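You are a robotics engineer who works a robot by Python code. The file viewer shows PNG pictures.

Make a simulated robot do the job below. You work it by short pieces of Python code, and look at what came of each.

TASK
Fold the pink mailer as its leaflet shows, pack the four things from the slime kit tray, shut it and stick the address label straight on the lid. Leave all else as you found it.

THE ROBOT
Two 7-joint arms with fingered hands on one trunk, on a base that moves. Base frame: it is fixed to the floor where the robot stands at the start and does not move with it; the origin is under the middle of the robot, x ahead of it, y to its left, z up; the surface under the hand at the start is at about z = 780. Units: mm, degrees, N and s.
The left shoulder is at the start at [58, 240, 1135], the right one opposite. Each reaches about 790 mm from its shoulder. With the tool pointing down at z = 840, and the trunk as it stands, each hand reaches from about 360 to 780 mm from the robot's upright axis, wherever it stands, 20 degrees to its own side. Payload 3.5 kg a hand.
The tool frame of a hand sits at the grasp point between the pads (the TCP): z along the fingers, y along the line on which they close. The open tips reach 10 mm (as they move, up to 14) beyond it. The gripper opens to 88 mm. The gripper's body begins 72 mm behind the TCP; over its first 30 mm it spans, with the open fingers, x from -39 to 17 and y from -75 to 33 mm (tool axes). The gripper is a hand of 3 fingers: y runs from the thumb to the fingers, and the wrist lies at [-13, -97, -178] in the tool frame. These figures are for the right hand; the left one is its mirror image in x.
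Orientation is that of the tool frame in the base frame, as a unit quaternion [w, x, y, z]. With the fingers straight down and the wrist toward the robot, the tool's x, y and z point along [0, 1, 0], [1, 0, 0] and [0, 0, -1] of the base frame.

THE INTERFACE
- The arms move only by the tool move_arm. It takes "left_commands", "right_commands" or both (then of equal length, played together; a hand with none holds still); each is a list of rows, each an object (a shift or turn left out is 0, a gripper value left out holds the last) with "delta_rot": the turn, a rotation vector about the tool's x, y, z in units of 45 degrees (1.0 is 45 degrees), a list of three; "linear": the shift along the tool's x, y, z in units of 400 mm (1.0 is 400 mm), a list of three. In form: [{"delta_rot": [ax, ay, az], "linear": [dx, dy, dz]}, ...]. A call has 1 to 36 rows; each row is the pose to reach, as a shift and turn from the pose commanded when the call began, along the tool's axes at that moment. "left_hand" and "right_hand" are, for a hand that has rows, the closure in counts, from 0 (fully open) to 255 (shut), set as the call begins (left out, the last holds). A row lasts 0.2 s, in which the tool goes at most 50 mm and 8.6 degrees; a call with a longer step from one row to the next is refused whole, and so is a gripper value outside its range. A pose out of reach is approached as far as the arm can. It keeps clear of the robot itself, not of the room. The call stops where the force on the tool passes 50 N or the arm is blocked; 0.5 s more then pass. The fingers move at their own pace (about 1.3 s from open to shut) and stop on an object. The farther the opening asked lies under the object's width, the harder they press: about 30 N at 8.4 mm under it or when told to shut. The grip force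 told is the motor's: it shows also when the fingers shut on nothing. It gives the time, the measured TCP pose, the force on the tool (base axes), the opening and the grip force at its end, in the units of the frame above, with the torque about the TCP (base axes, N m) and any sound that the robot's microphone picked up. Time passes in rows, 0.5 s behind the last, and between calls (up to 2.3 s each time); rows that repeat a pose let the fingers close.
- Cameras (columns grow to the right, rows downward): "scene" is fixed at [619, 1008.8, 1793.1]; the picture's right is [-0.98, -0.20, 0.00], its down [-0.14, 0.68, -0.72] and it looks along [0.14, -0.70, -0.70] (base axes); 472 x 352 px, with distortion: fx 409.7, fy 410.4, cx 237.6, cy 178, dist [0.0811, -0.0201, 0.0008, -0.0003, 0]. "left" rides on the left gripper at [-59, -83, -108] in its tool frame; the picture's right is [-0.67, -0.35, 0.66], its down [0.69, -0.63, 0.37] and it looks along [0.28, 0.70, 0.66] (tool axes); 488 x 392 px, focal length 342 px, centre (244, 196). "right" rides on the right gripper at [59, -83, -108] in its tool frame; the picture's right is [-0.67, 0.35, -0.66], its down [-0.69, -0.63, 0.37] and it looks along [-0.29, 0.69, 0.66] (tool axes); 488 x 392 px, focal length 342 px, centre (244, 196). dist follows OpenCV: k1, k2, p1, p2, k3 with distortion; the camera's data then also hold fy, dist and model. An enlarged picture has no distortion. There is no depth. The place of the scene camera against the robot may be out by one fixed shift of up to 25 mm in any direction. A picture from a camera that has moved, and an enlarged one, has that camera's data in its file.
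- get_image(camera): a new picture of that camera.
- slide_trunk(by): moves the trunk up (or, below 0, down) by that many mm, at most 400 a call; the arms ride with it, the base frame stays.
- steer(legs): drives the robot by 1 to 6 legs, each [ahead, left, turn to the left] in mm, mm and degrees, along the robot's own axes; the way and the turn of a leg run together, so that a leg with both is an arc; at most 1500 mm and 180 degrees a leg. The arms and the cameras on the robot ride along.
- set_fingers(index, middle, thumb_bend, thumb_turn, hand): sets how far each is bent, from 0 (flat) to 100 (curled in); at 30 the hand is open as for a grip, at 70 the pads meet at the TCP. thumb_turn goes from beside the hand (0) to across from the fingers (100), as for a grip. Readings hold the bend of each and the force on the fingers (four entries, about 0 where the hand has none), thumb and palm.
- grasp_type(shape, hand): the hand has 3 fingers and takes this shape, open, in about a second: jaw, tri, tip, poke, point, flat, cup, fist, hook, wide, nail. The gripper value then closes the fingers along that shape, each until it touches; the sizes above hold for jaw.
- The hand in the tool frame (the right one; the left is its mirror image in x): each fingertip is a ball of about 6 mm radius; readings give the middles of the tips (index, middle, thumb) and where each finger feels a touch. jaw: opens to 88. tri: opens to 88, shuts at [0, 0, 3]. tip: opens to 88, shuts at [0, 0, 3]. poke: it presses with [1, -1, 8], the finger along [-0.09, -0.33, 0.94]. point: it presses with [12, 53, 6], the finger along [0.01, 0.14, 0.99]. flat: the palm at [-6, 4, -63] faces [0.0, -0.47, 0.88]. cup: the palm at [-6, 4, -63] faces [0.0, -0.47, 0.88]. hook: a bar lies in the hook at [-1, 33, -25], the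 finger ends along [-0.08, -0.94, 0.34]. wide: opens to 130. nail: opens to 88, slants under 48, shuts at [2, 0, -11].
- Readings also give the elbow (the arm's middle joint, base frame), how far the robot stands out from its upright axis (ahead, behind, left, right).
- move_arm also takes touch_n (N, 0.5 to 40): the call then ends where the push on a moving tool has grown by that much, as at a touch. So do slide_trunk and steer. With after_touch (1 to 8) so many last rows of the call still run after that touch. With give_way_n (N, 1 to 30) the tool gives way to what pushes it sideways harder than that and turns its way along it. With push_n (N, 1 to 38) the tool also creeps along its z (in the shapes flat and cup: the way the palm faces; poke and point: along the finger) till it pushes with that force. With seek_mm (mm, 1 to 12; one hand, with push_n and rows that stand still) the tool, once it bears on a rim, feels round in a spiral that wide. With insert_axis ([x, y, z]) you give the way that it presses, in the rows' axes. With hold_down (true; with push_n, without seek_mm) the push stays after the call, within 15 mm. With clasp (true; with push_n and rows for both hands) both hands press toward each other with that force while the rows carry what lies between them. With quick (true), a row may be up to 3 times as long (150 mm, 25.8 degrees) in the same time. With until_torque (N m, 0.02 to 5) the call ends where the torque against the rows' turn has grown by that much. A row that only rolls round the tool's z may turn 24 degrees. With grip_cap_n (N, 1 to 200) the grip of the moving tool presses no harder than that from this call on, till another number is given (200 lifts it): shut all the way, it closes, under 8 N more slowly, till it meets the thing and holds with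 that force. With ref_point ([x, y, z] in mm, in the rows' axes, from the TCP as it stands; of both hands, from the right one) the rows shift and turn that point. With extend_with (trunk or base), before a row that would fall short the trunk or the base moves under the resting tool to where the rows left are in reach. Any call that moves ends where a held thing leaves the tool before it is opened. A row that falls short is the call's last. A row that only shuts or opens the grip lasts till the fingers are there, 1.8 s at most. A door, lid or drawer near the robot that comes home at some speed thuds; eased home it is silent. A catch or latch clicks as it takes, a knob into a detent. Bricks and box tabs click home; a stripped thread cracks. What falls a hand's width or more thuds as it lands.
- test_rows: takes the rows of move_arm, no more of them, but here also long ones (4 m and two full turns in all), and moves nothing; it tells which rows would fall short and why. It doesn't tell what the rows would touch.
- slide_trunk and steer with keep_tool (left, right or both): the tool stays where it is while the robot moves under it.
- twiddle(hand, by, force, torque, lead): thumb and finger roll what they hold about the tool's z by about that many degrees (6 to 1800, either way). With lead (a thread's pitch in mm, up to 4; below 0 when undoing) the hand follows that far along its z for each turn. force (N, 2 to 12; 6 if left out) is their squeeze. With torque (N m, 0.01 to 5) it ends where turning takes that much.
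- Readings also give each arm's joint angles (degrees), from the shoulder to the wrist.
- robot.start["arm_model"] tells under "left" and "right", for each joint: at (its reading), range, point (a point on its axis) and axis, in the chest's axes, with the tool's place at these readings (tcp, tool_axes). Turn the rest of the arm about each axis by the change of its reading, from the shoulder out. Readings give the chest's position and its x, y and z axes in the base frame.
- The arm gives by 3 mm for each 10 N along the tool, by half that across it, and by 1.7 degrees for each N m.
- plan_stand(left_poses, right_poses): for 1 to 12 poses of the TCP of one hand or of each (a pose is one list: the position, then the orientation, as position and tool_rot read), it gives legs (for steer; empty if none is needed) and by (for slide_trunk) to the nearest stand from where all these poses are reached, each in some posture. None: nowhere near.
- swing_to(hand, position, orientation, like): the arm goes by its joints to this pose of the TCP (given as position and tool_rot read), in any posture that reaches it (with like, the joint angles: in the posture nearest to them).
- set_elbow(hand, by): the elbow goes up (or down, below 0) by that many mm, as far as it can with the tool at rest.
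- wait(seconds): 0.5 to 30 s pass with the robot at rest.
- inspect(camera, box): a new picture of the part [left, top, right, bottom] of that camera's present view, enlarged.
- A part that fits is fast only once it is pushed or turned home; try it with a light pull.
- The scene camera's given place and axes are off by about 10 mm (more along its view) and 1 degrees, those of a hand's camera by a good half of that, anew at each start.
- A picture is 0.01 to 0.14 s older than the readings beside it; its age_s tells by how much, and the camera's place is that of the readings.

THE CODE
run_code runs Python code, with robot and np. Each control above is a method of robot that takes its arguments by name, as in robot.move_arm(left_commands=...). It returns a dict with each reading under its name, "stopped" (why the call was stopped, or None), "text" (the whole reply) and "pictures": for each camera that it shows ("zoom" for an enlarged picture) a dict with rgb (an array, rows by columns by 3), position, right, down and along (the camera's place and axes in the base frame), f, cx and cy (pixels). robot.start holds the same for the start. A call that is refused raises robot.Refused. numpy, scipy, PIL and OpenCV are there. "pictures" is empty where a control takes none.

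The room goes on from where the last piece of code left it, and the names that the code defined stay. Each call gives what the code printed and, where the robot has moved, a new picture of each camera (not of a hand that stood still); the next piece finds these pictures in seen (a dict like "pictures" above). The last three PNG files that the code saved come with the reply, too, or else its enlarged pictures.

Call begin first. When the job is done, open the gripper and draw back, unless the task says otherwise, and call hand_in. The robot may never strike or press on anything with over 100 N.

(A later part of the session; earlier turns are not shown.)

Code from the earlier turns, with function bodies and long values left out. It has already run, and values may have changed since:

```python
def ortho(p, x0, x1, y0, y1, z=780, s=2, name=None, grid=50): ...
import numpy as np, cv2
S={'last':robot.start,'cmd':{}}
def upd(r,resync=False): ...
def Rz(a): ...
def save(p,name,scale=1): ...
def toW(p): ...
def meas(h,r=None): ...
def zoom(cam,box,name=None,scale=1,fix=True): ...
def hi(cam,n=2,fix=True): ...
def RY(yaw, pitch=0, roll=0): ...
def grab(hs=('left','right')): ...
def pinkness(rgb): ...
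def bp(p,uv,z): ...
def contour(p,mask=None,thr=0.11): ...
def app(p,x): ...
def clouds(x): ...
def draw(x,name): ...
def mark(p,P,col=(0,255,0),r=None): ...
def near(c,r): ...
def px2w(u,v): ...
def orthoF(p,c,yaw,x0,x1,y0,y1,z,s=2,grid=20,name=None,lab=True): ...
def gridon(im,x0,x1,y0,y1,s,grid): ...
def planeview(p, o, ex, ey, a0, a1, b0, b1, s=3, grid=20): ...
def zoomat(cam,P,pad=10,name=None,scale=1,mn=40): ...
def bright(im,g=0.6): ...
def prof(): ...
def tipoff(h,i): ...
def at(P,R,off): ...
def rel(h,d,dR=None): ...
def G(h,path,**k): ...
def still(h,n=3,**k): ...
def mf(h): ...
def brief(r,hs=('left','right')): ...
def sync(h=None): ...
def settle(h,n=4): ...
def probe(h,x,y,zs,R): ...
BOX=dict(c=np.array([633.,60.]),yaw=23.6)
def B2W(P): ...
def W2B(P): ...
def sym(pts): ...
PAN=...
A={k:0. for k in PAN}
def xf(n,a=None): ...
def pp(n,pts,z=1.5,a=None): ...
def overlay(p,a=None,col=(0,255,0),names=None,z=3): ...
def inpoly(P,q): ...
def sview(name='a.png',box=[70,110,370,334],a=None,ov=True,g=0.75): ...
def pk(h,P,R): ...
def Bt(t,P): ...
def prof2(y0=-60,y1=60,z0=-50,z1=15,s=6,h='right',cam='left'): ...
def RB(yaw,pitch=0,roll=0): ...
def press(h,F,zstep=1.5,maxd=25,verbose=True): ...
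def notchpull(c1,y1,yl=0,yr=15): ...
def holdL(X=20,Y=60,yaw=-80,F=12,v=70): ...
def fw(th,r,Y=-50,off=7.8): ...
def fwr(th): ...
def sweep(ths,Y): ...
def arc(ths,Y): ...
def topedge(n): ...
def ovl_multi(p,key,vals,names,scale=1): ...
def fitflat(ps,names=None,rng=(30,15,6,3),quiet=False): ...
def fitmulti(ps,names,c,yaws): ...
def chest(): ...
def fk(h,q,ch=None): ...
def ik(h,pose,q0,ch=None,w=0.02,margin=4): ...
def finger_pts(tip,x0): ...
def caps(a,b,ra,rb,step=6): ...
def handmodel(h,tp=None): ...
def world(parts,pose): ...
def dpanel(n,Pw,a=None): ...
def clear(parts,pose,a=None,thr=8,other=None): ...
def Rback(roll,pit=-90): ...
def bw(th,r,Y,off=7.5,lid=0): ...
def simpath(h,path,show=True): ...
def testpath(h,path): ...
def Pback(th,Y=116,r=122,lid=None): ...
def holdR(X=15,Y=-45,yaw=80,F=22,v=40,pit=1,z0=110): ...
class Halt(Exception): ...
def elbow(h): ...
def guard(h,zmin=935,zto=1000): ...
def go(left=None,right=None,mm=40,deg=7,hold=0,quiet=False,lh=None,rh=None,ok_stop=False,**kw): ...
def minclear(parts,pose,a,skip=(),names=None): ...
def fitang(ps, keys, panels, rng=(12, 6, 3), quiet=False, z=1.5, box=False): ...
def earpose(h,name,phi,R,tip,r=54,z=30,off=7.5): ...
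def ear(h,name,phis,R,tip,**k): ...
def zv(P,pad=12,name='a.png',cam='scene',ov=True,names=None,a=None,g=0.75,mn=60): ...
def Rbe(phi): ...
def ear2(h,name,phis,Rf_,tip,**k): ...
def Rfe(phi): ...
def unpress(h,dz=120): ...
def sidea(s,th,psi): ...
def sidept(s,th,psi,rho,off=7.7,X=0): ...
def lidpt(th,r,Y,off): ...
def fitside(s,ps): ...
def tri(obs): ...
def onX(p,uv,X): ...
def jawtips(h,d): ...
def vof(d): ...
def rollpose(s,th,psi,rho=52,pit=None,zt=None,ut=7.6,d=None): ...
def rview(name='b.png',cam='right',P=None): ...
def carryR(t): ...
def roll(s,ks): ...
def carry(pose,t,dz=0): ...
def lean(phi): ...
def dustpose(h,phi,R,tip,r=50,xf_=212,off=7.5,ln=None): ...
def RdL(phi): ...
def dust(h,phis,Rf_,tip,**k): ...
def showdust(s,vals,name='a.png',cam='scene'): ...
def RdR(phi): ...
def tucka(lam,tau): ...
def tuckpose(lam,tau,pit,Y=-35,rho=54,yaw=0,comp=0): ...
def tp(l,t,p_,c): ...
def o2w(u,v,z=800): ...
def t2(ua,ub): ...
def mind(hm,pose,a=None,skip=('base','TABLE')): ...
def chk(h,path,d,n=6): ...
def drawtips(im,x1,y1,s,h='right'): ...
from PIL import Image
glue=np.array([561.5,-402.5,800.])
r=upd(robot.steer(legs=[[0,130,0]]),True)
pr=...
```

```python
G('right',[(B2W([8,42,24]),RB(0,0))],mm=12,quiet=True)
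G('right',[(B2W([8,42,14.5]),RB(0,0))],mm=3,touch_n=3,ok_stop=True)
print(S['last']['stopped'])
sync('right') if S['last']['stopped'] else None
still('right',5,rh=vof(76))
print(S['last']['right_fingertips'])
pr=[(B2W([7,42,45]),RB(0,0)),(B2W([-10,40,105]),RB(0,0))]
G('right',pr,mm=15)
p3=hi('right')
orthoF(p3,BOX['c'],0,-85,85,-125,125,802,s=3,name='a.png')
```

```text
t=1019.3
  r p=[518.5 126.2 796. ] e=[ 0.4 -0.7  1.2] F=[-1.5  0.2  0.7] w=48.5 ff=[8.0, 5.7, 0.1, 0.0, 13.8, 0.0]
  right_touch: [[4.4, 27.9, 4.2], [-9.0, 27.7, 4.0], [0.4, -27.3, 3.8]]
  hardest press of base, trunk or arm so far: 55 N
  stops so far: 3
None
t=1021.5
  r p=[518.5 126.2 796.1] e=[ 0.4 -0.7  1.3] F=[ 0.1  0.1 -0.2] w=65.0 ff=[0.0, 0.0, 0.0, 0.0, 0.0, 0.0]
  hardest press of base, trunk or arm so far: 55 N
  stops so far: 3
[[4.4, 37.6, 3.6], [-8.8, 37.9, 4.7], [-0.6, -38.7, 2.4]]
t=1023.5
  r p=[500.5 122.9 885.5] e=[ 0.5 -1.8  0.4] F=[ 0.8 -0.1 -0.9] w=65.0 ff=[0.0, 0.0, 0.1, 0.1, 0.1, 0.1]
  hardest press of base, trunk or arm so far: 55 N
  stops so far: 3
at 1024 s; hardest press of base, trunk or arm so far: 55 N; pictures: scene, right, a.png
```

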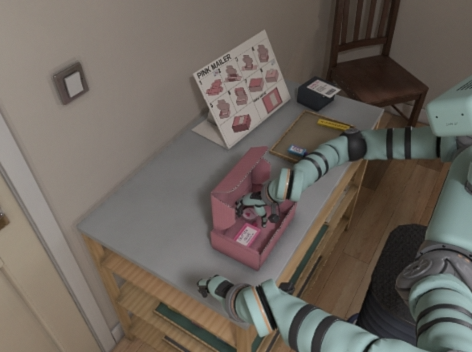

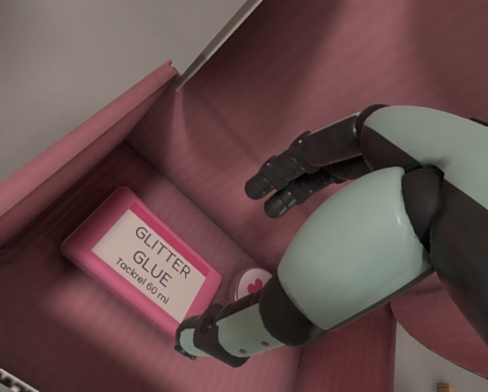

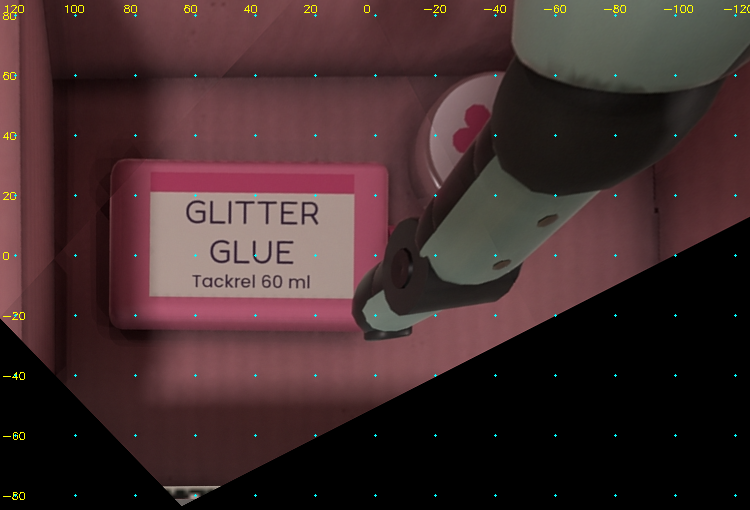

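```python
pr=[(B2W([-60,30,130]),RB(0,0)),(B2W([-60,-230,130]),RB(0,0))]
print(chk('right',pr,76))
assert testpath('right',pr)
G('right',pr,mm=40,quiet=True)
r=upd(robot.steer(legs=[[0,-140,0]]),True)
print(r['stopped'], toW([*r['robot x, y, heading'][:2],0]), r['robot x, y, heading'][2], meas('right')[0], meas('left')[0])
gel=np.array([551.5,-308.,799.])
pr=[(gel+[-30,0,100],RY(45,0)),(gel+[0,0,80],RY(92,0)),(gel+[0,0,45],RY(92,0)),(gel,RY(92,0))]
print(testpath('right',pr))
simpath('right',pr)
```

```text
[(29.0, 'index/lid 29'), (18.0, 'index/dR 18')]
every row is in reach
None [ -39.4 -130.6    0. ] -19.7 [ 448.8 -286.5  910.7] [399.  292.3 999. ]
every row is in reach
True
0 [  58.   55.  -38.  125.   81. -110.   94.] 0.0 [ 254. -565. 1000.]
4 [ 54.  53. -28. 107.  89. -90.  39.] 0.0 [ 246. -562.  983.]
8 [ 58.  46. -25.  86. 110. -96.  -4.] 0.0 [ 271. -531.  978.]
12 [  63.   38.  -26.   65.  120. -108.  -32.] 0.0 [ 296. -487.  976.]
14 [  60.   35.  -25.   61.  115. -104.  -39.] 0.0 [ 290. -477.  957.]
at 1029 s; hardest press of base, trunk or arm so far: 55 N; pictures: scene, right, left
```

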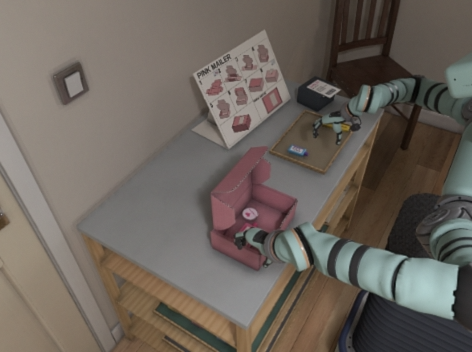

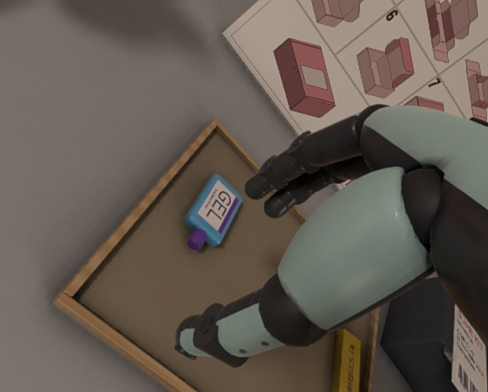

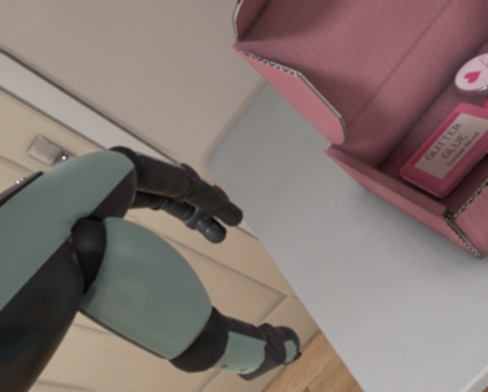

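```python
G('right',pr[:3],mm=30,rh=vof(62),hold=2)
print(elbow('right'),S['last']['right_joint angles'])
p2=hi('right')
im=ortho(p2,470,640,-400,-230,z=803,s=4)
Image.fromarray(drawtips(im,640,-230,4)).save('a.png')
```

```text
t=1033.0
  r p=[ 552.1 -307.2  844.3] e=[0.4 0.6 0.2] F=[ 0.2 -0.4 -0.2] w=48.7 ff=[0.0, 0.0, 0.0, 0.0, 0.0, 0.0]
  hardest press of base, trunk or arm so far: 55 N
  stops so far: 3
[ 295.  -492.8  983.1] [63.4, 39.7, -28.6, 66.1, 122.0, -106.2, -32.6]
at 1033 s; hardest press of base, trunk or arm so far: 55 N; pictures: scene, right, a.png
```

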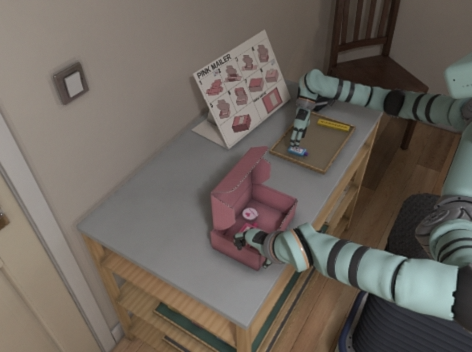

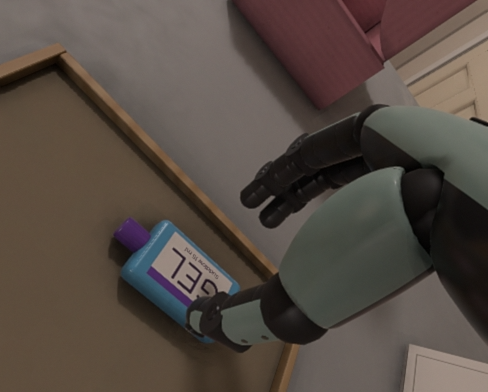

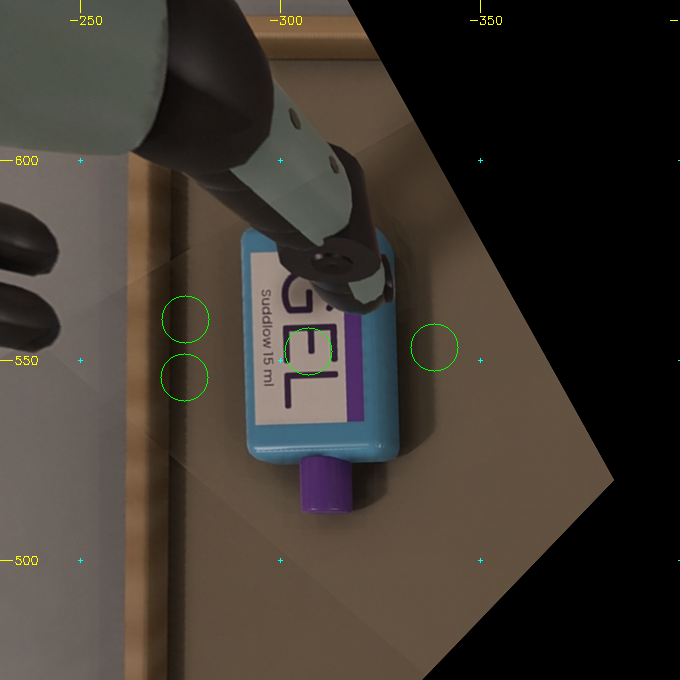

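```python
gel=np.array([552.5,-308.5,799.])
G('right',[(gel+[0,0,15],RY(92,0))],mm=15,quiet=True)
G('right',[(gel,RY(92,0))],mm=5,touch_n=3)
still('right',8,rh=255,grip_cap_n=12)
print(S['last']['right_gripper_force'],S['last']['right_fingertips'])
G('right',[(gel+[0,0,30],RY(92,0))],mm=8)
```

```text
t=1035.2
  r p=[ 551.1 -307.8  800.2] e=[-1.1  0.6  1. ] F=[-0.   0.4  1.4] w=48.7 ff=[0.0, 0.0, 0.0, 0.1, 0.0, 0.1]
  hardest press of base, trunk or arm so far: 55 N
  stops so far: 3
t=1038.0
  r p=[ 551.2 -307.6  800.5] e=[-1.1  0.7  1.3] F=[0.2 0.1 0. ] w=31.5 ff=[7.8, 4.2, 0.0, 0.0, 11.9, 0.1]
  right_touch: [[4.5, 16.3, 3.9], [-9.8, 17.0, 2.7], [-1.1, -18.9, 2.4]]
  hardest press of base, trunk or arm so far: 55 N
  stops so far: 3
11.8 [[5.5, 20.9, 2.4], [-10.4, 21.3, 2.7], [0.6, -22.9, 2.2]]
t=1039.2
  r p=[ 552.3 -307.2  829.5] e=[-0.2  1.1  0.4] F=[ 0.1 -0.1 -0.3] w=31.5 ff=[7.7, 4.2, 0.1, 0.1, 12.0, 0.1]
  right_touch: [[5.0, 16.9, 3.5], [-10.9, 16.8, 3.6], [0.1, -19.2, 1.8]]
  hardest press of base, trunk or arm so far: 55 N
  stops so far: 3
at 1039 s; hardest press of base, trunk or arm so far: 55 N; pictures: scene, right
```

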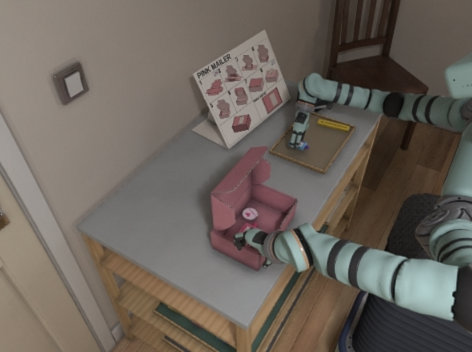

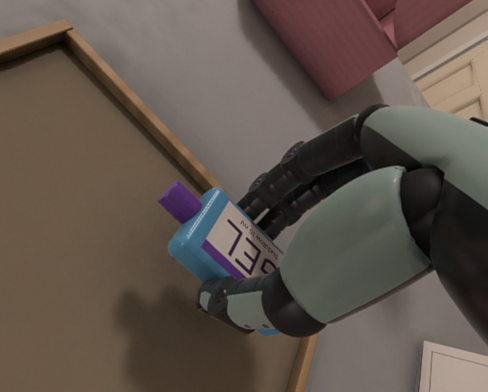

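```python
pr=[(gel+[-10,0,100],RY(80,0)),(B2W([-55,-300,130]),RB(5,0)),(B2W([-55,-200,130]),RB(0,0)),(B2W([-50,-52,125]),RB(0,0)),(B2W([-15,-52,105]),RB(0,0)),(B2W([-15,-52,60]),RB(0,0)),(B2W([-20,-52,32]),RB(0,0))]
print(chk('right',pr,46))
assert testpath('right',pr)
G('right',pr[:5],mm=35)
G('right',pr[5:],mm=15)
print(elbow('right'))
sview('a.png',[200,150,320,270])
```

```text
[(40, ''), (40, ''), (40, ''), (12.0, 'index/dR 12'), (23.0, 'palm/dR 23'), (23.0, 'palm/dR 23'), (20.0, 'thumb/front 20')]
every row is in reach
t=1047.7
  r p=[494.9  32.  884.3] e=[-0.1 -1.  -0.7] F=[ 0.3  2.3 -0.3] w=29.0 ff=[7.3, 3.7, 0.1, 0.0, 11.0, 0.0]
  right_touch: [[5.3, 17.1, 3.8], [-10.4, 17.2, 2.8], [0.3, -18.8, 2.7]]
  hardest press of base, trunk or arm so far: 55 N
  stops so far: 3
t=1049.0
  r p=[490.5  31.9 810.7] e=[ 0.4 -1.  -1.2] F=[ 0.1 -0.3 -0.5] w=29.0 ff=[7.2, 3.6, 0.0, 0.0, 11.0, 0.0]
  right_touch: [[5.1, 17.0, 4.3], [-10.2, 16.8, 4.0], [0.3, -19.7, 2.7]]
  hardest press of base, trunk or arm so far: 55 N
  stops so far: 3
[ 314.4 -262.   998.9]
at 1049 s; hardest press of base, trunk or arm so far: 55 N; pictures: scene, right, a.png
```

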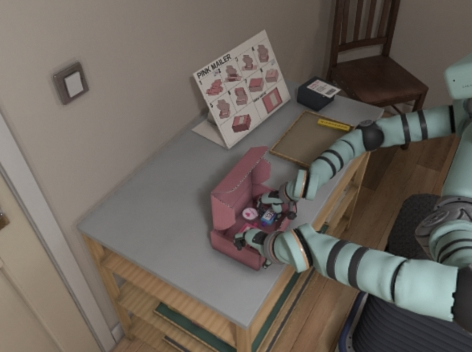

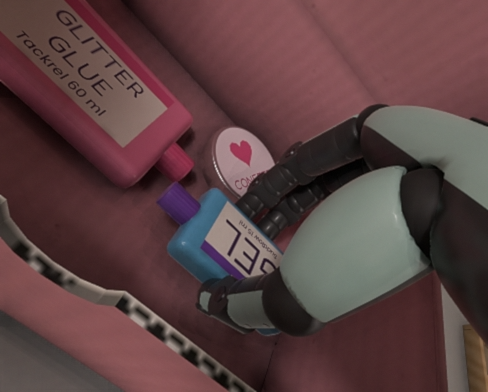

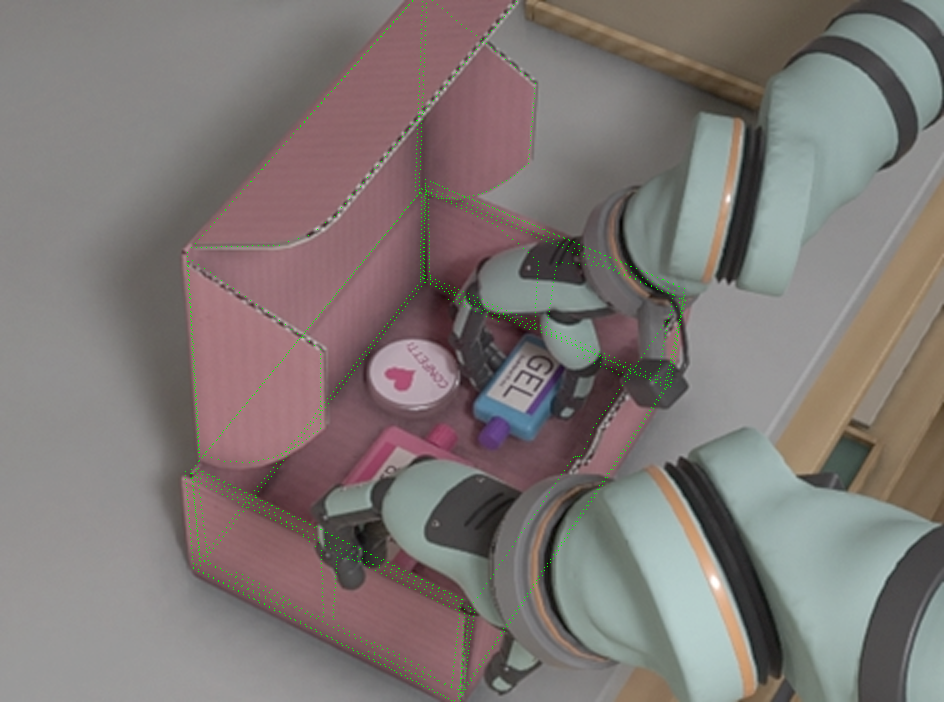

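```python
G('right',[(B2W([-20,-52,14.5]),RB(0,0))],mm=3,touch_n=3,ok_stop=True)
print(S['last']['stopped'])
sync('right') if S['last']['stopped'] else None
still('right',5,rh=vof(56))
print(S['last']['right_fingertips'])
pr=[(B2W([-20,-52,45]),RB(0,0)),(B2W([-20,-50,105]),RB(0,0))]
G('right',pr,mm=15)
p3=hi('right')
orthoF(p3,BOX['c'],0,-85,85,-125,125,799,s=3,name='a.png')
```

```text
t=1050.7
  r p=[491.4  32.  794.6] e=[ 1.3 -0.9  0.1] F=[-0.2 -0.1  0.8] w=29.0 ff=[7.2, 3.8, 0.0, 0.0, 11.1, 0.0]
  right_touch: [[5.0, 17.3, 4.4], [-10.2, 17.2, 3.1], [0.8, -19.6, 2.3]]
  hardest press of base, trunk or arm so far: 55 N
  stops so far: 3
None
t=1052.9
  r p=[491.5  31.8 794.2] e=[ 1.3 -1.1 -0.3] F=[-0.1 -0.2  0.2] w=41.9 ff=[0.0, 0.0, 0.1, 0.0, 0.1, 0.1]
  hardest press of base, trunk or arm so far: 55 N
  stops so far: 3
[[5.7, 27.9, 3.6], [-9.6, 28.7, 3.5], [0.6, -29.0, 3.4]]
t=1054.9
  r p=[491.2  32.5 884.5] e=[ 1.1 -2.3 -0.5] F=[ 0.8  0.6 -0.2] w=41.9 ff=[0.0, 0.0, 0.0, 0.0, 0.0, 0.0]
  hardest press of base, trunk or arm so far: 55 N
  stops so far: 3
at 1055 s; hardest press of base, trunk or arm so far: 55 N; pictures: scene, right, a.png
```

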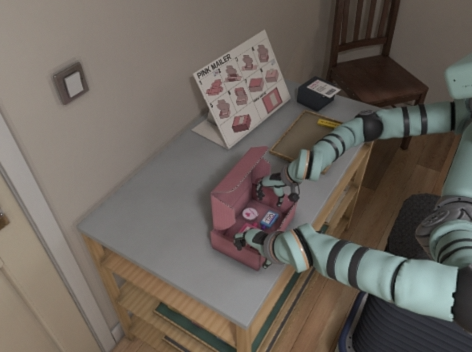

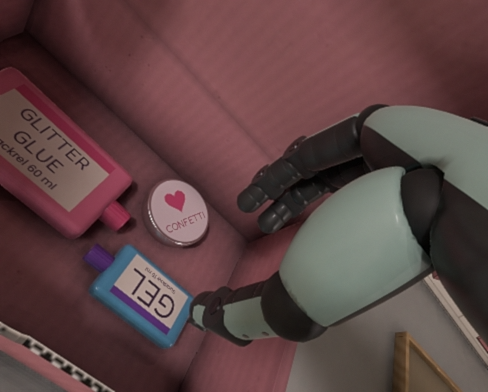

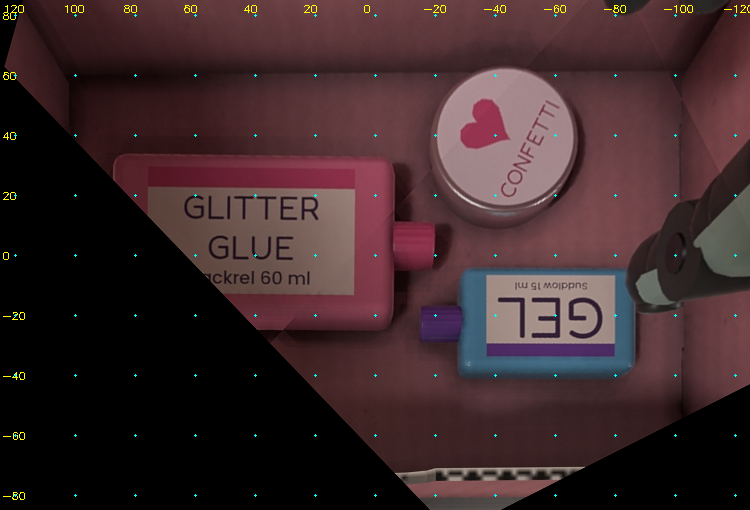

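```python
pr=[(B2W([-58,-52,128]),RB(0,0)),(B2W([-58,-230,130]),RB(0,0)),(np.array([470,-330,910.]),RY(30,0))]
print(chk('right',pr,56))
assert testpath('right',pr)
G('right',pr,mm=40,quiet=True)
pl=[(np.array([390,330,1000.]),RY(-10,10))]
G('left',pl,quiet=True)
r=upd(robot.steer(legs=[[0,-150,0]]),True)
print(r['stopped'], toW([*r['robot x, y, heading'][:2],0]), r['robot x, y, heading'][2], meas('right')[0], meas('left')[0])
st=np.array([501.,-515.5,799.])
pr=[(st+[0,0,80],RY(96,0)),(st+[0,0,40],RY(96,0)),(st,RY(96,0))]
assert testpath('right',pr)
simpath('right',pr)
```

```text
[(25.0, 'palm/dR 25'), (15.0, 'middle/dR 15'), (40, '')]
every row is in reach
None [ -41.  -279.1    0. ] -19.7 [ 469.6 -484.3  908.5] [ 388.7  177.  1000.7]
every row is in reach
0 [ 47.  61. -24. 116.  92. -88.  39.] 0.0 [ 211. -750.  992.]
4 [ 49.  56. -21. 100. 113. -93.  -1.] 0.0 [ 225. -734.  980.]
8 [  57.   50.  -24.   80.  133. -113.  -28.] 0.0 [ 261. -703.  988.]
10 [  51.   44.  -23.   75.  123. -108.  -38.] 0.0 [ 248. -686.  947.]
at 1063 s; hardest press of base, trunk or arm so far: 55 N; pictures: scene, right, left
```

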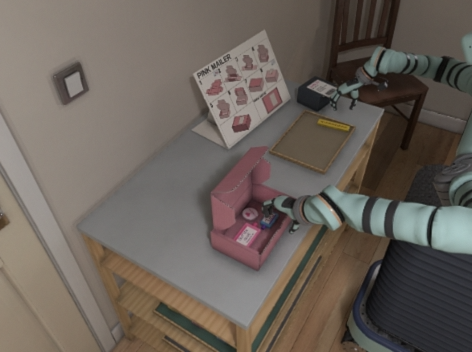

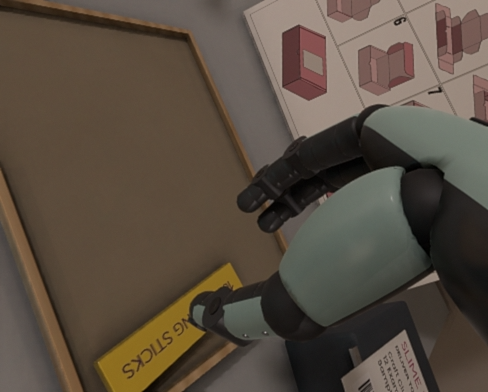

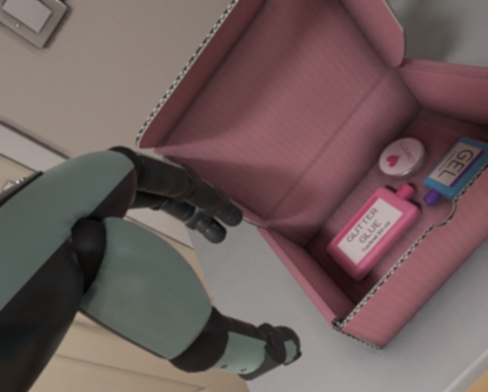

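```python
G('right',pr[:2],mm=25,rh=vof(49),hold=3)
print(elbow('right'),S['last']['right_joint angles'],S['last']['right_fingertips'])
p2=hi('right')
im=ortho(p2,420,590,-600,-440,z=800,s=5)
Image.fromarray(drawtips(im,590,-440,5)).save('a.png')
ps=zoom('scene',[290,80,370,160])
save(ps,'b.png',2)
```

```text
t=1066.4
  r p=[ 499.4 -514.9  838.3] e=[-1.   0.4 -0.5] F=[ 0.1 -0.3 -0.1] w=36.4 ff=[0.0, 0.0, 0.1, 0.0, 0.0, 0.0]
  hardest press of base, trunk or arm so far: 55 N
  stops so far: 3
[ 252.  -701.4  972.1] [53.2, 49.6, -25.3, 79.7, 128.8, -108.5, -33.6] [[5.1, 24.1, 2.9], [-8.4, 23.4, 3.8], [-0.2, -24.4, 1.7]]
at 1066 s; hardest press of base, trunk or arm so far: 55 N; pictures: scene, right, a.png, b.png
```

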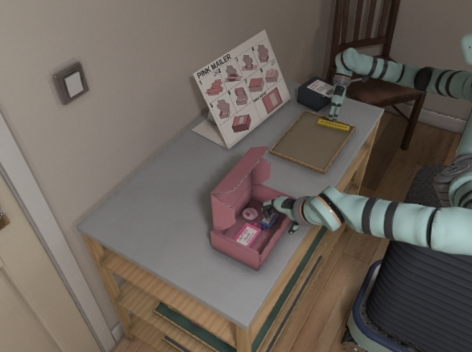

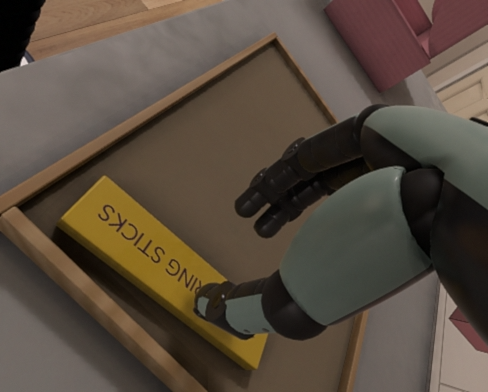

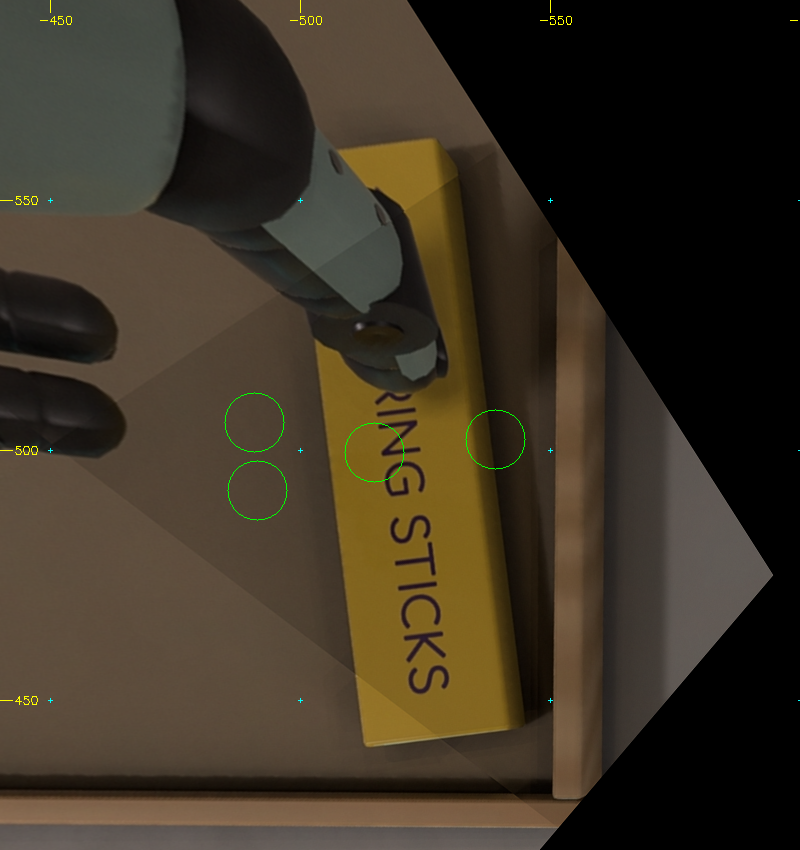

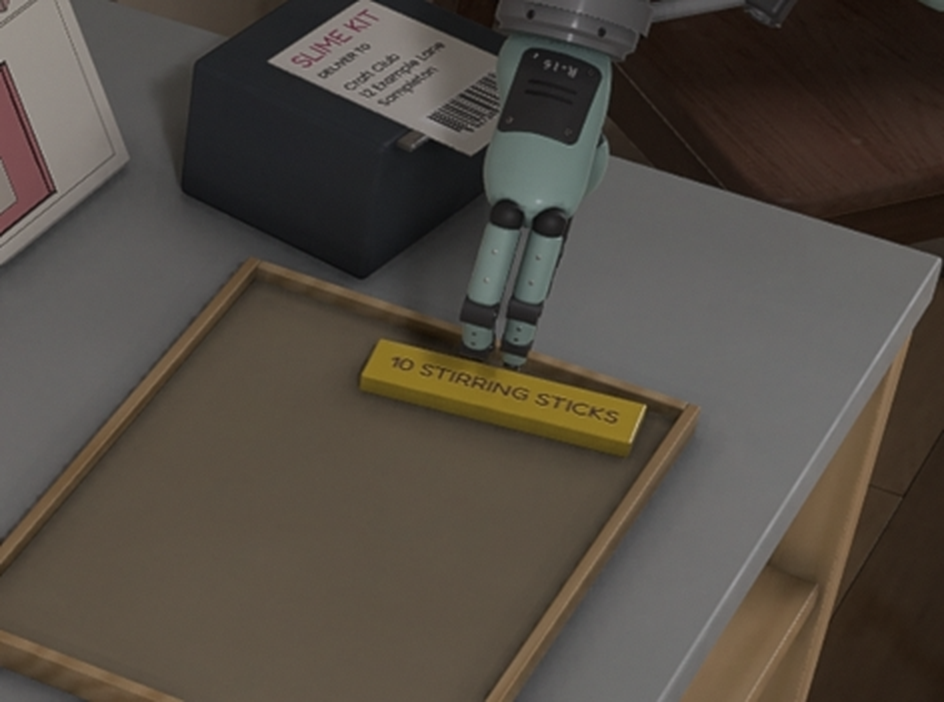

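```python
st=np.array([502.5,-517.5,799.])
G('right',[(st+[0,0,16],RY(96,0))],mm=12,quiet=True)
G('right',[(st,RY(96,0))],mm=3,touch_n=3)
ff=S['last']['right_finger forces']; print(ff)
assert max(ff)<1.5
still('right',8,rh=255,grip_cap_n=10)
print(S['last']['right_gripper_force'],S['last']['right_fingertips'])
G('right',[(st+[0,0,30],RY(96,0))],mm=8)
```

```text
t=1068.8
  r p=[ 502.8 -517.8  799. ] e=[ 0.2 -0.2 -0. ] F=[-0.3  0.5  0.9] w=36.4 ff=[0.1, 0.1, 0.1, 0.0, 0.0, 0.0]
  hardest press of base, trunk or arm so far: 55 N
  stops so far: 3
[0.1, 0.1, 0.1, 0.0, 0.0, 0.0]
t=1071.4
  r p=[ 502.9 -517.9  798.7] e=[ 0.3 -0.4 -0.3] F=[-0.   0.1  0.1] w=26.0 ff=[5.7, 3.6, 0.1, 0.0, 8.9, 0.0]
  right_touch: [[5.5, 14.1, 3.2], [-9.0, 13.0, 2.6], [-0.1, -16.0, 1.9]]
  hardest press of base, trunk or arm so far: 55 N
  stops so far: 3
9.9 [[5.3, 17.7, 3.4], [-8.4, 18.3, 3.2], [0.4, -19.0, 2.8]]
t=1072.6
  r p=[ 502.7 -519.1  829.1] e=[ 0.2 -1.3  0.1] F=[-0.2 -0.4  0.1] w=26.0 ff=[5.4, 3.2, 0.1, 0.1, 8.8, 0.1]
  right_touch: [[5.1, 13.8, 2.9], [-9.9, 14.5, 2.2], [-1.3, -15.7, 1.4]]
  hardest press of base, trunk or arm so far: 55 N
  stops so far: 3
at 1073 s; hardest press of base, trunk or arm so far: 55 N; pictures: scene, right
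```

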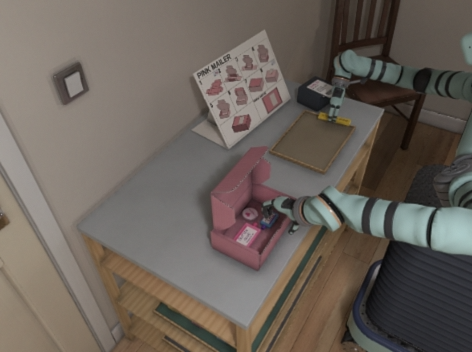

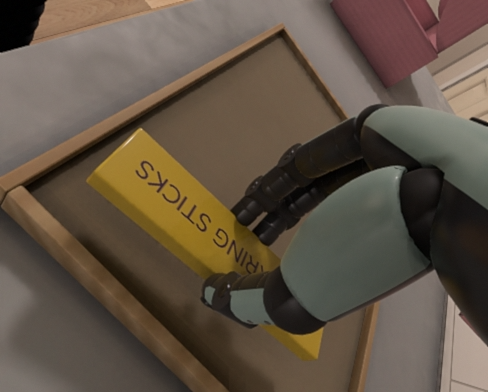

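```python
pr=[(st+[-10,20,110],RY(85,0)),(np.array([452,-470,910.]),RY(0,0))]
assert testpath('right',pr)
G('right',pr,mm=30,quiet=True)
pD=hi('right'); save(pD,'b.png')
r=upd(robot.steer(legs=[[0,285,0]]),True)
print(r['stopped'], toW([*r['robot x, y, heading'][:2],0]), r['robot x, y, heading'][2], meas('right')[0], meas('left')[0])
pr=[(B2W([-55,-230,130]),RB(0,0)),(B2W([-55,20,130]),RB(0,0)),(B2W([-10,24,110]),RB(0,0)),(B2W([5,24,60]),RB(0,0))]
print(chk('right',pr,40))
assert testpath('right',pr)
G('right',pr[:3],mm=35,quiet=True)
G('right',pr[3:4],mm=20)
sview('a.png',[200,150,320,270])
```

```text
every row is in reach
None [-36.2   0.1   0. ] -19.8 [ 453.  -184.1  910.2] [387.5 464.6 998.4]
[(40, ''), (19.0, 'middle/dR 19'), (39.0, 'thumbtip/front 39'), (25.0, 'index/lid 25')]
every row is in reach
t=1084.9
  r p=[515.4 107.2 840.6] e=[ 0.3 -1.4  0.5] F=[ 0.1 -0.6 -0.6] w=26.5 ff=[6.4, 2.7, 0.0, 0.0, 9.1, 0.0]
  right_touch: [[3.6, 13.7, 3.4], [-9.5, 13.8, 3.2], [-1.3, -16.0, 2.1]]
  hardest press of base, trunk or arm so far: 55 N
  stops so far: 3
at 1085 s; hardest press of base, trunk or arm so far: 55 N; pictures: scene, right, left, b.png, a.png
```

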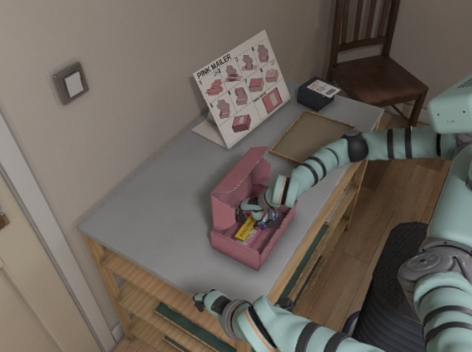

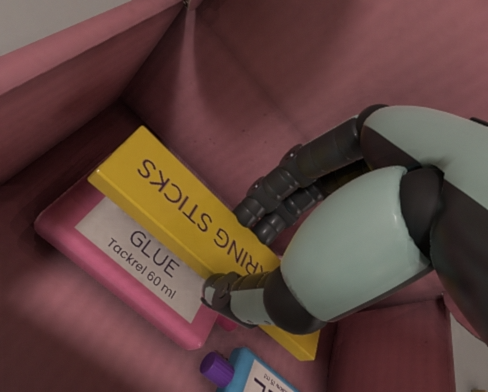

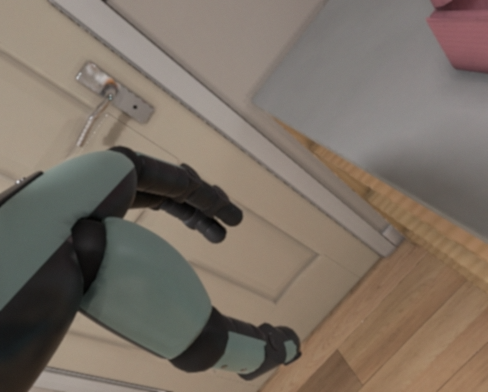

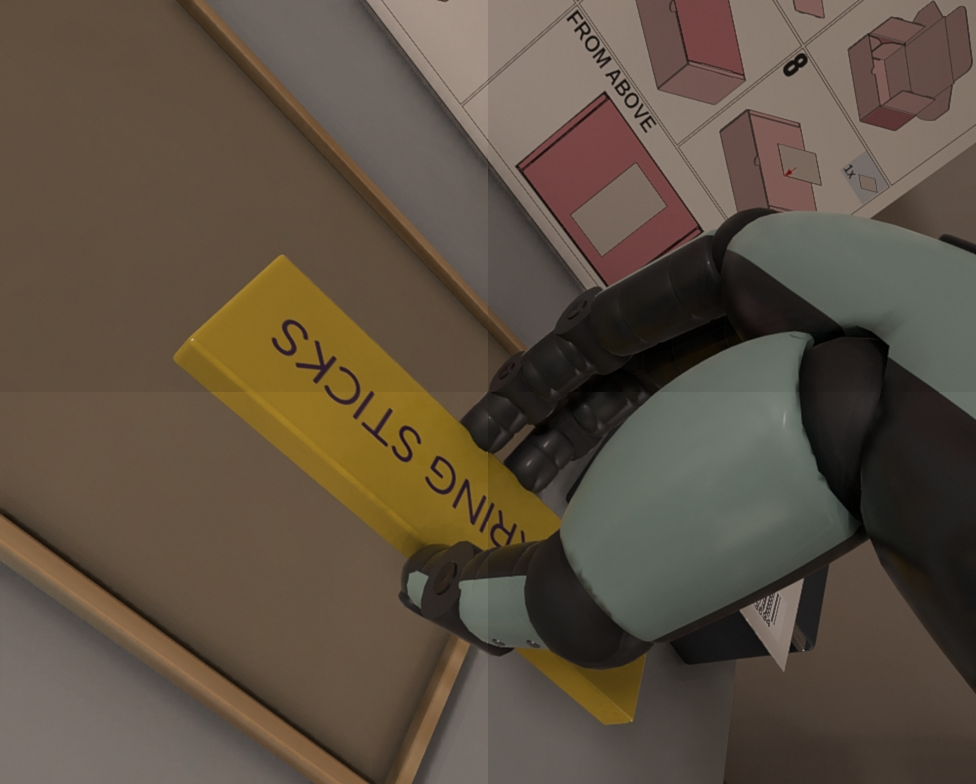

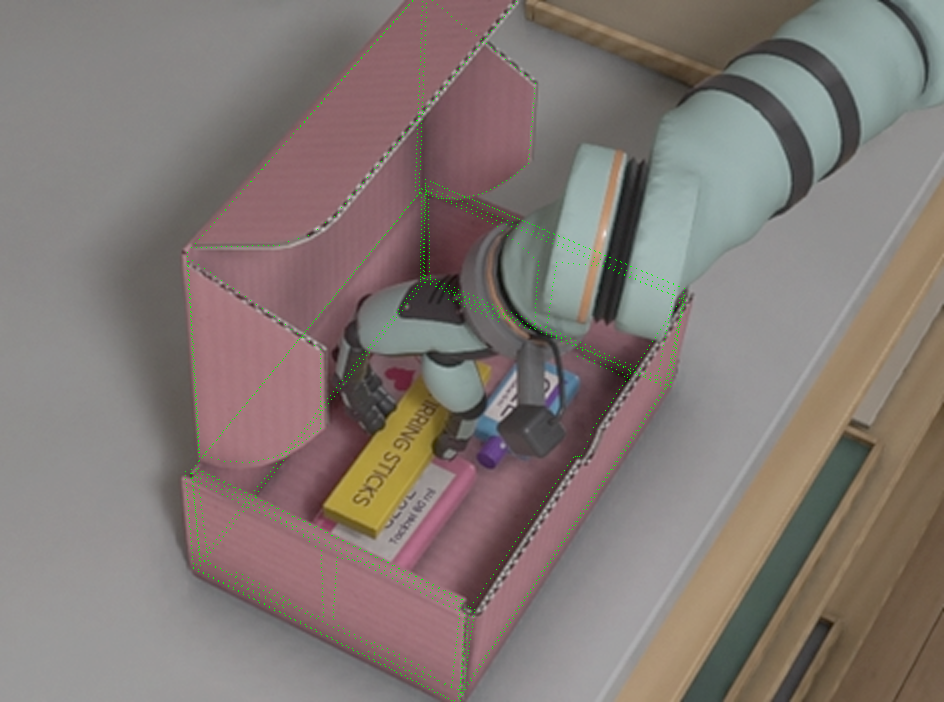

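```python
G('right',[(B2W([8,26,44]),RB(0,0))],mm=10,quiet=True)
G('right',[(B2W([8,26,32.5]),RB(0,0))],mm=2,touch_n=2.5,ok_stop=True)
print(S['last']['stopped'])
sync('right') if S['last']['stopped'] else None
still('right',5,rh=vof(54))
print(S['last']['right_fingertips'])
pr=[(B2W([6,26,60]),RB(0,0)),(B2W([-15,20,110]),RB(0,0)),(B2W([-50,0,130]),RB(0,0))]
G('right',pr,mm=15)
p3=hi('right')
orthoF(p3,BOX['c'],0,-85,85,-125,125,815,s=3,name='a.png')
sview('b.png',[200,150,320,270])
```

```text
t=1087.3
  r p=[518.2 111.9 812.7] e=[0.2 0.7 0.2] F=[-0.1  0.6 -0.4] w=25.4 ff=[6.2, 2.8, 0.0, 0.0, 9.2, 0.1]
  right_touch: [[4.9, 13.9, 2.5], [-9.7, 13.8, 3.3], [0.5, -16.2, 2.1]]
  hardest press of base, trunk or arm so far: 55 N
  stops so far: 3
None
t=1089.7
  r p=[518.3 111.8 813.1] e=[0.3 0.7 0.6] F=[ 0.   0.1 -0.1] w=41.9 ff=[0.1, 0.1, 0.1, 0.1, 0.0, 0.0]
  hardest press of base, trunk or arm so far: 55 N
  stops so far: 3
[[5.1, 26.4, 3.4], [-9.2, 26.5, 2.9], [-0.2, -28.0, 3.5]]
t=1092.0
  r p=[460.1  84.6 910.2] e=[ 0.1 -0.4  0.2] F=[-0.2 -0.1  0.6] w=41.7 ff=[0.0, 0.0, 0.0, 0.1, 0.0, 0.0]
  hardest press of base, trunk or arm so far: 55 N
  stops so far: 3
at 1092 s; hardest press of base, trunk or arm so far: 55 N; pictures: scene, right, a.png, b.png
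```

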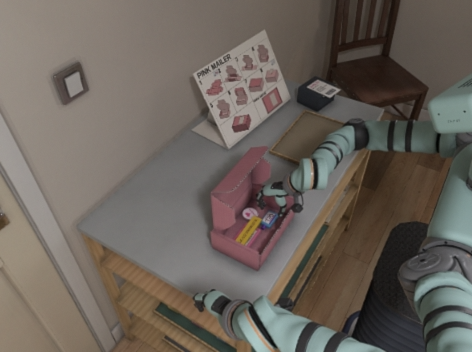

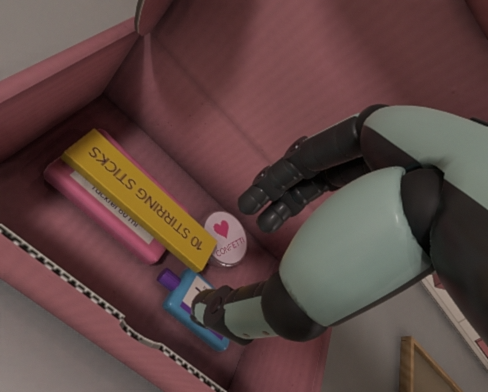

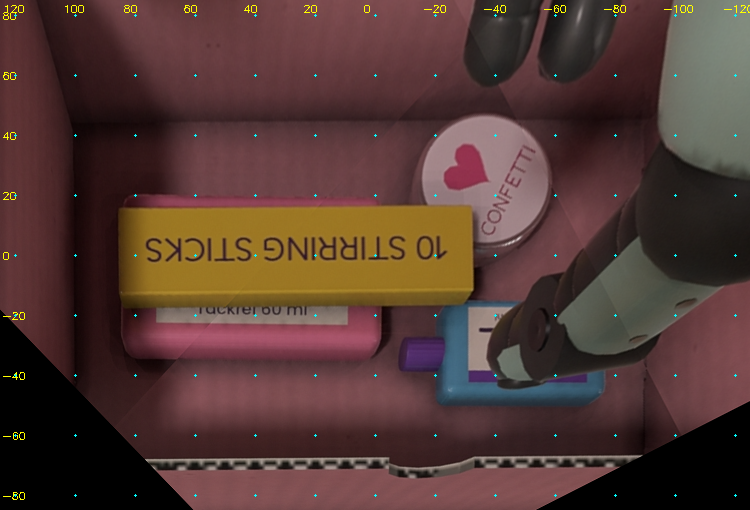

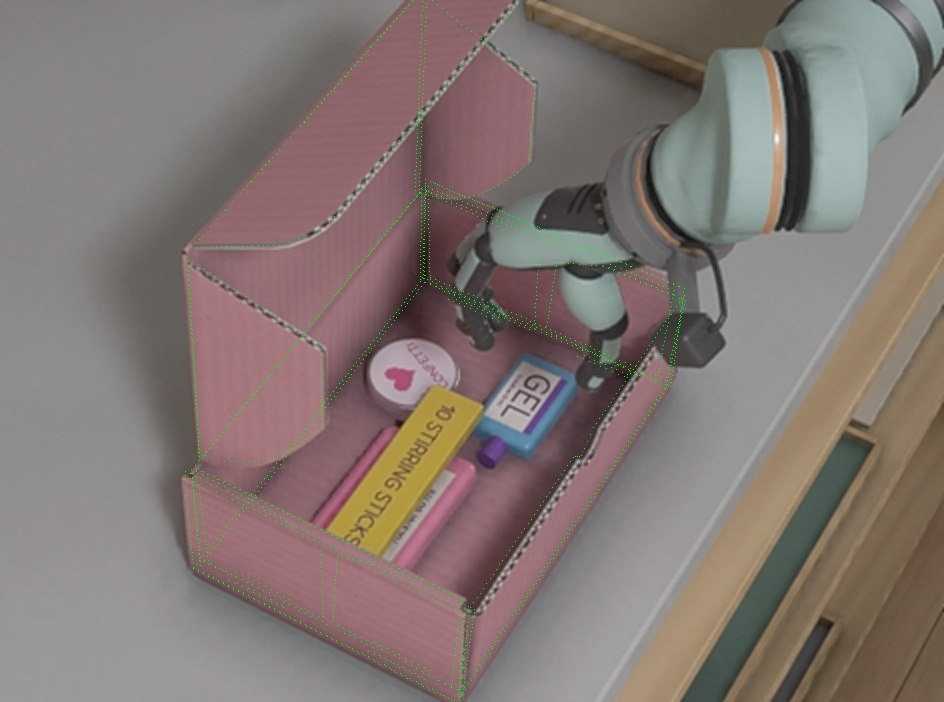

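```python
for n in ('front','lid','tuck','dL','back'):
    print(n,PAN[n])
ps=zoom('scene',[200,135,320,275])
p3=hi('right')
im=orthoF(p3,BOX['c'],0,-100,-40,-125,125,860,s=4,grid=10,name='a.png')
Image.fromarray(np.array(overlay(p3,A))).save('b.png') if True else None
print(RY(-90,0,15))
```

```text
front ('base', (-77, 0), (0, 1), [(-77, 114), (-155, 114), (-155, 11), (-144, 0), (-155, -11), (-155, -114), (-77, -114)])
lid ('back', (155, 0), (0, -1), [(155, 107), (305, 107), (305, -107), (155, -107)])
tuck ('lid', (305, 0), (0, -1), [(305, 103), (360, 103), (373, 97), (379, 84), (379, -84), (373, -97), (360, -103), (305, -103)])
dL ('lid', (0, 107), (1, 0), [(158, 107), (161, 122), (169, 136), (182, 150), (200, 164), (220, 176), (276, 176), (300, 107)])
back ('base', (77, 0), (0, -1), [(77, 114), (155, 114), (155, -114), (77, -114)])
[[ 1.   0.   0.3]
 [ 0.  -1.   0. ]
 [ 0.3  0.  -1. ]]
at 1092 s; hardest press of base, trunk or arm so far: 55 N; pictures: a.png, b.png
```

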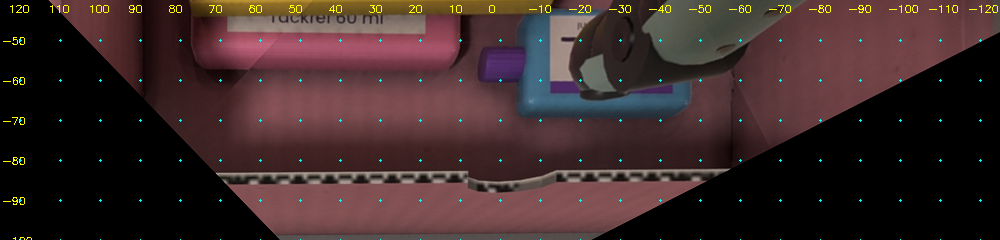

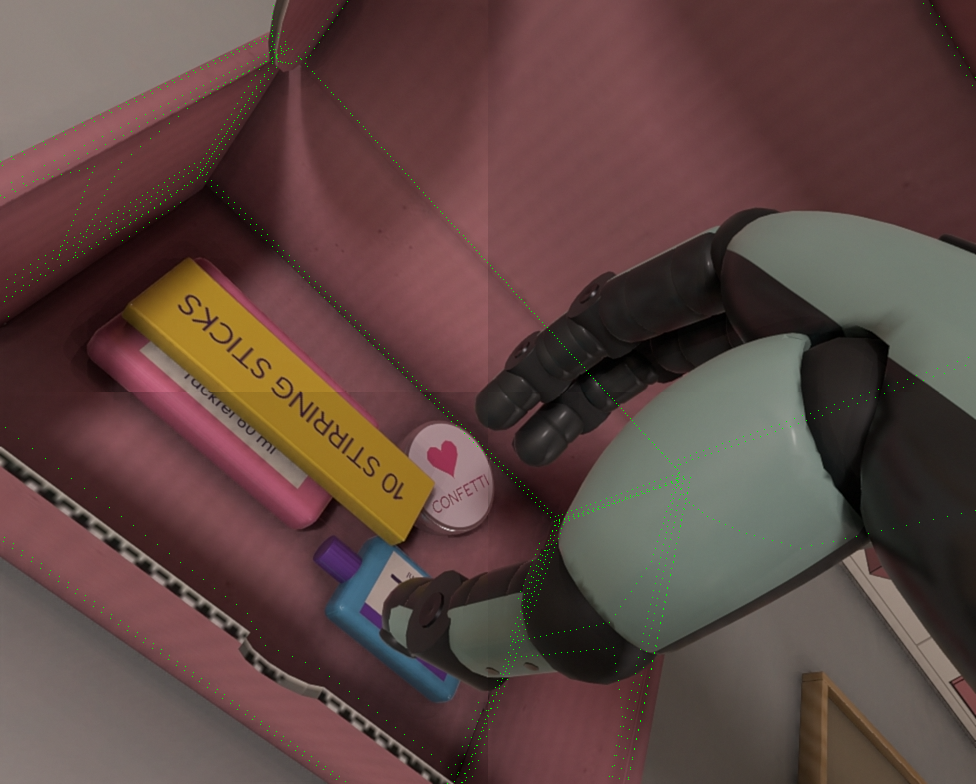

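```python
A['front']=85.5
def al(l,t):
    a=dict(A); a['lid']=l; a['tuck']=t; return a
def thc(l,t,rho,Y,off=5.5): return np.ravel(pp('tuck',[(305+rho,Y)],z=-off,a=al(l,t)))
def fic(l,a_,Y,off=5.5): return np.ravel(pp('lid',[(305-a_,Y)],z=-off,a=al(l,90)))
print(W2B(thc(1.3,59,59,25)),W2B(fic(62,60,25)))
for l in (55,58,60,62,64,66,70):
    print(l,[np.round(W2B(np.ravel(pp('tuck',[(379,0)],z=0,a=al(l,t))))[[0,2]],1) for t in (98,102)])
print(W2B(np.ravel(pp('front',[(-155,50)],z=3,a=A))),W2B(np.ravel(pp('back',[(140,50)],z=0,a=A))))
TL=jawtips('left',100); print(TL)
hl=handmodel('left',TL)
for pit in (5,15,25):
  for rol in (-12,-20,-28):
    for yaw in (-90,):
        R=RB(yaw,pit,rol)
        o=np.array(TL)@R.T
        # index tip at (84.5,0,66)
        p=B2W([84.5,0,66])-o[0]
        print(pit,rol,np.round([W2B(p+x) for x in o]).tolist(),[s for s in clear(hl,(p,R),A,thr=8) if 'tip' not in s],np.round(p+R@[13,-97,-178]))
```

```text
[ 28.1  25.  265.2] [  1.9  25.  128.6]
55 [array([-79.9, 101.7]), array([-75.3,  99.3])]
58 [array([-80.9,  93.4]), array([-76.1,  91.3])]
60 [array([-81.3,  87.8]), array([-76.5,  85.9])]
62 [array([-81.5,  82.3]), array([-76.6,  80.5])]
64 [array([-81.5,  76.7]), array([-76.5,  75.2])]
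66 [array([-81.3,  71.2]), array([-76.3,  69.8])]
70 [array([-80.3,  60.1]), array([-75.2,  59.1])]
[-81.6  50.   79.4] [79.  50.  64.5]
[[ -5.1  49.4   3.2]
 [  9.   49.8   3.2]
 [ -0.2 -50.4   2.5]]
5 -12 [[84.0, 0.0, 66.0], [98.0, -0.0, 63.0], [88.0, 99.0, 57.0]] ['index/back 1', 'index/lid 1', 'thumb/back 3', 'thumb/lid 2'] [ 647.  247. 1006.]
5 -20 [[84.0, 0.0, 66.0], [98.0, -0.0, 61.0], [86.0, 99.0, 57.0]] ['index/back 2', 'index/lid 3', 'thumb/back 3', 'thumb/lid 5'] [669. 247. 997.]
5 -28 [[84.0, 0.0, 66.0], [97.0, -0.0, 59.0], [85.0, 99.0, 57.0]] ['index/back 3', 'index/lid 4', 'thumb/back 2', 'thumb/lid 7'] [689. 247. 986.]
15 -12 [[84.0, 0.0, 66.0], [98.0, -0.0, 63.0], [84.0, 97.0, 40.0]] ['index/back 1', 'index/lid 1', 'thumb/back -1', 'thumb/lid -1', 'thumb/dL 7', 'palm/lid 7'] [641. 273. 976.]
15 -20 [[84.0, 0.0, 66.0], [98.0, -0.0, 61.0], [81.0, 97.0, 41.0]] ['index/back 2', 'index/lid 3', 'thumb/back -3', 'thumb/lid 3'] [658. 273. 969.]
15 -28 [[84.0, 0.0, 66.0], [97.0, -0.0, 59.0], [77.0, 97.0, 41.0]] ['index/back 3', 'index/lid 4', 'thumb/back -5', 'thumb/lid 5'] [675. 273. 959.]
25 -12 [[84.0, -0.0, 66.0], [98.0, -0.0, 63.0], [81.0, 91.0, 24.0]] ['index/back 1', 'index/lid 1', 'thumb/back -4', 'thumb/lid -5', 'thumb/beL 7', 'thumb/dL 1', 'thumb/pL 8', 'thumb/iL 7', 'palm/lid 3', 'palm/dL 4'] [633. 294. 942.]
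25 -20 [[84.0, -0.0, 66.0], [98.0, -0.0, 61.0], [75.0, 91.0, 25.0]] ['index/back 2', 'index/lid 3', 'thumb/back -8', 'thumb/lid -2', 'thumb/dL 3'] [647. 294. 936.]
25 -28 [[84.0, 0.0, 66.0], [97.0, -0.0, 60.0], [69.0, 91.0, 27.0]] ['index/back 3', 'index/lid 4', 'thumb/back -8', 'thumb/lid -0', 'thumb/dL 5'] [659. 294. 928.]
at 1092 s; hardest press of base, trunk or arm so far: 55 N; pictures: none, as the robot has not moved
```

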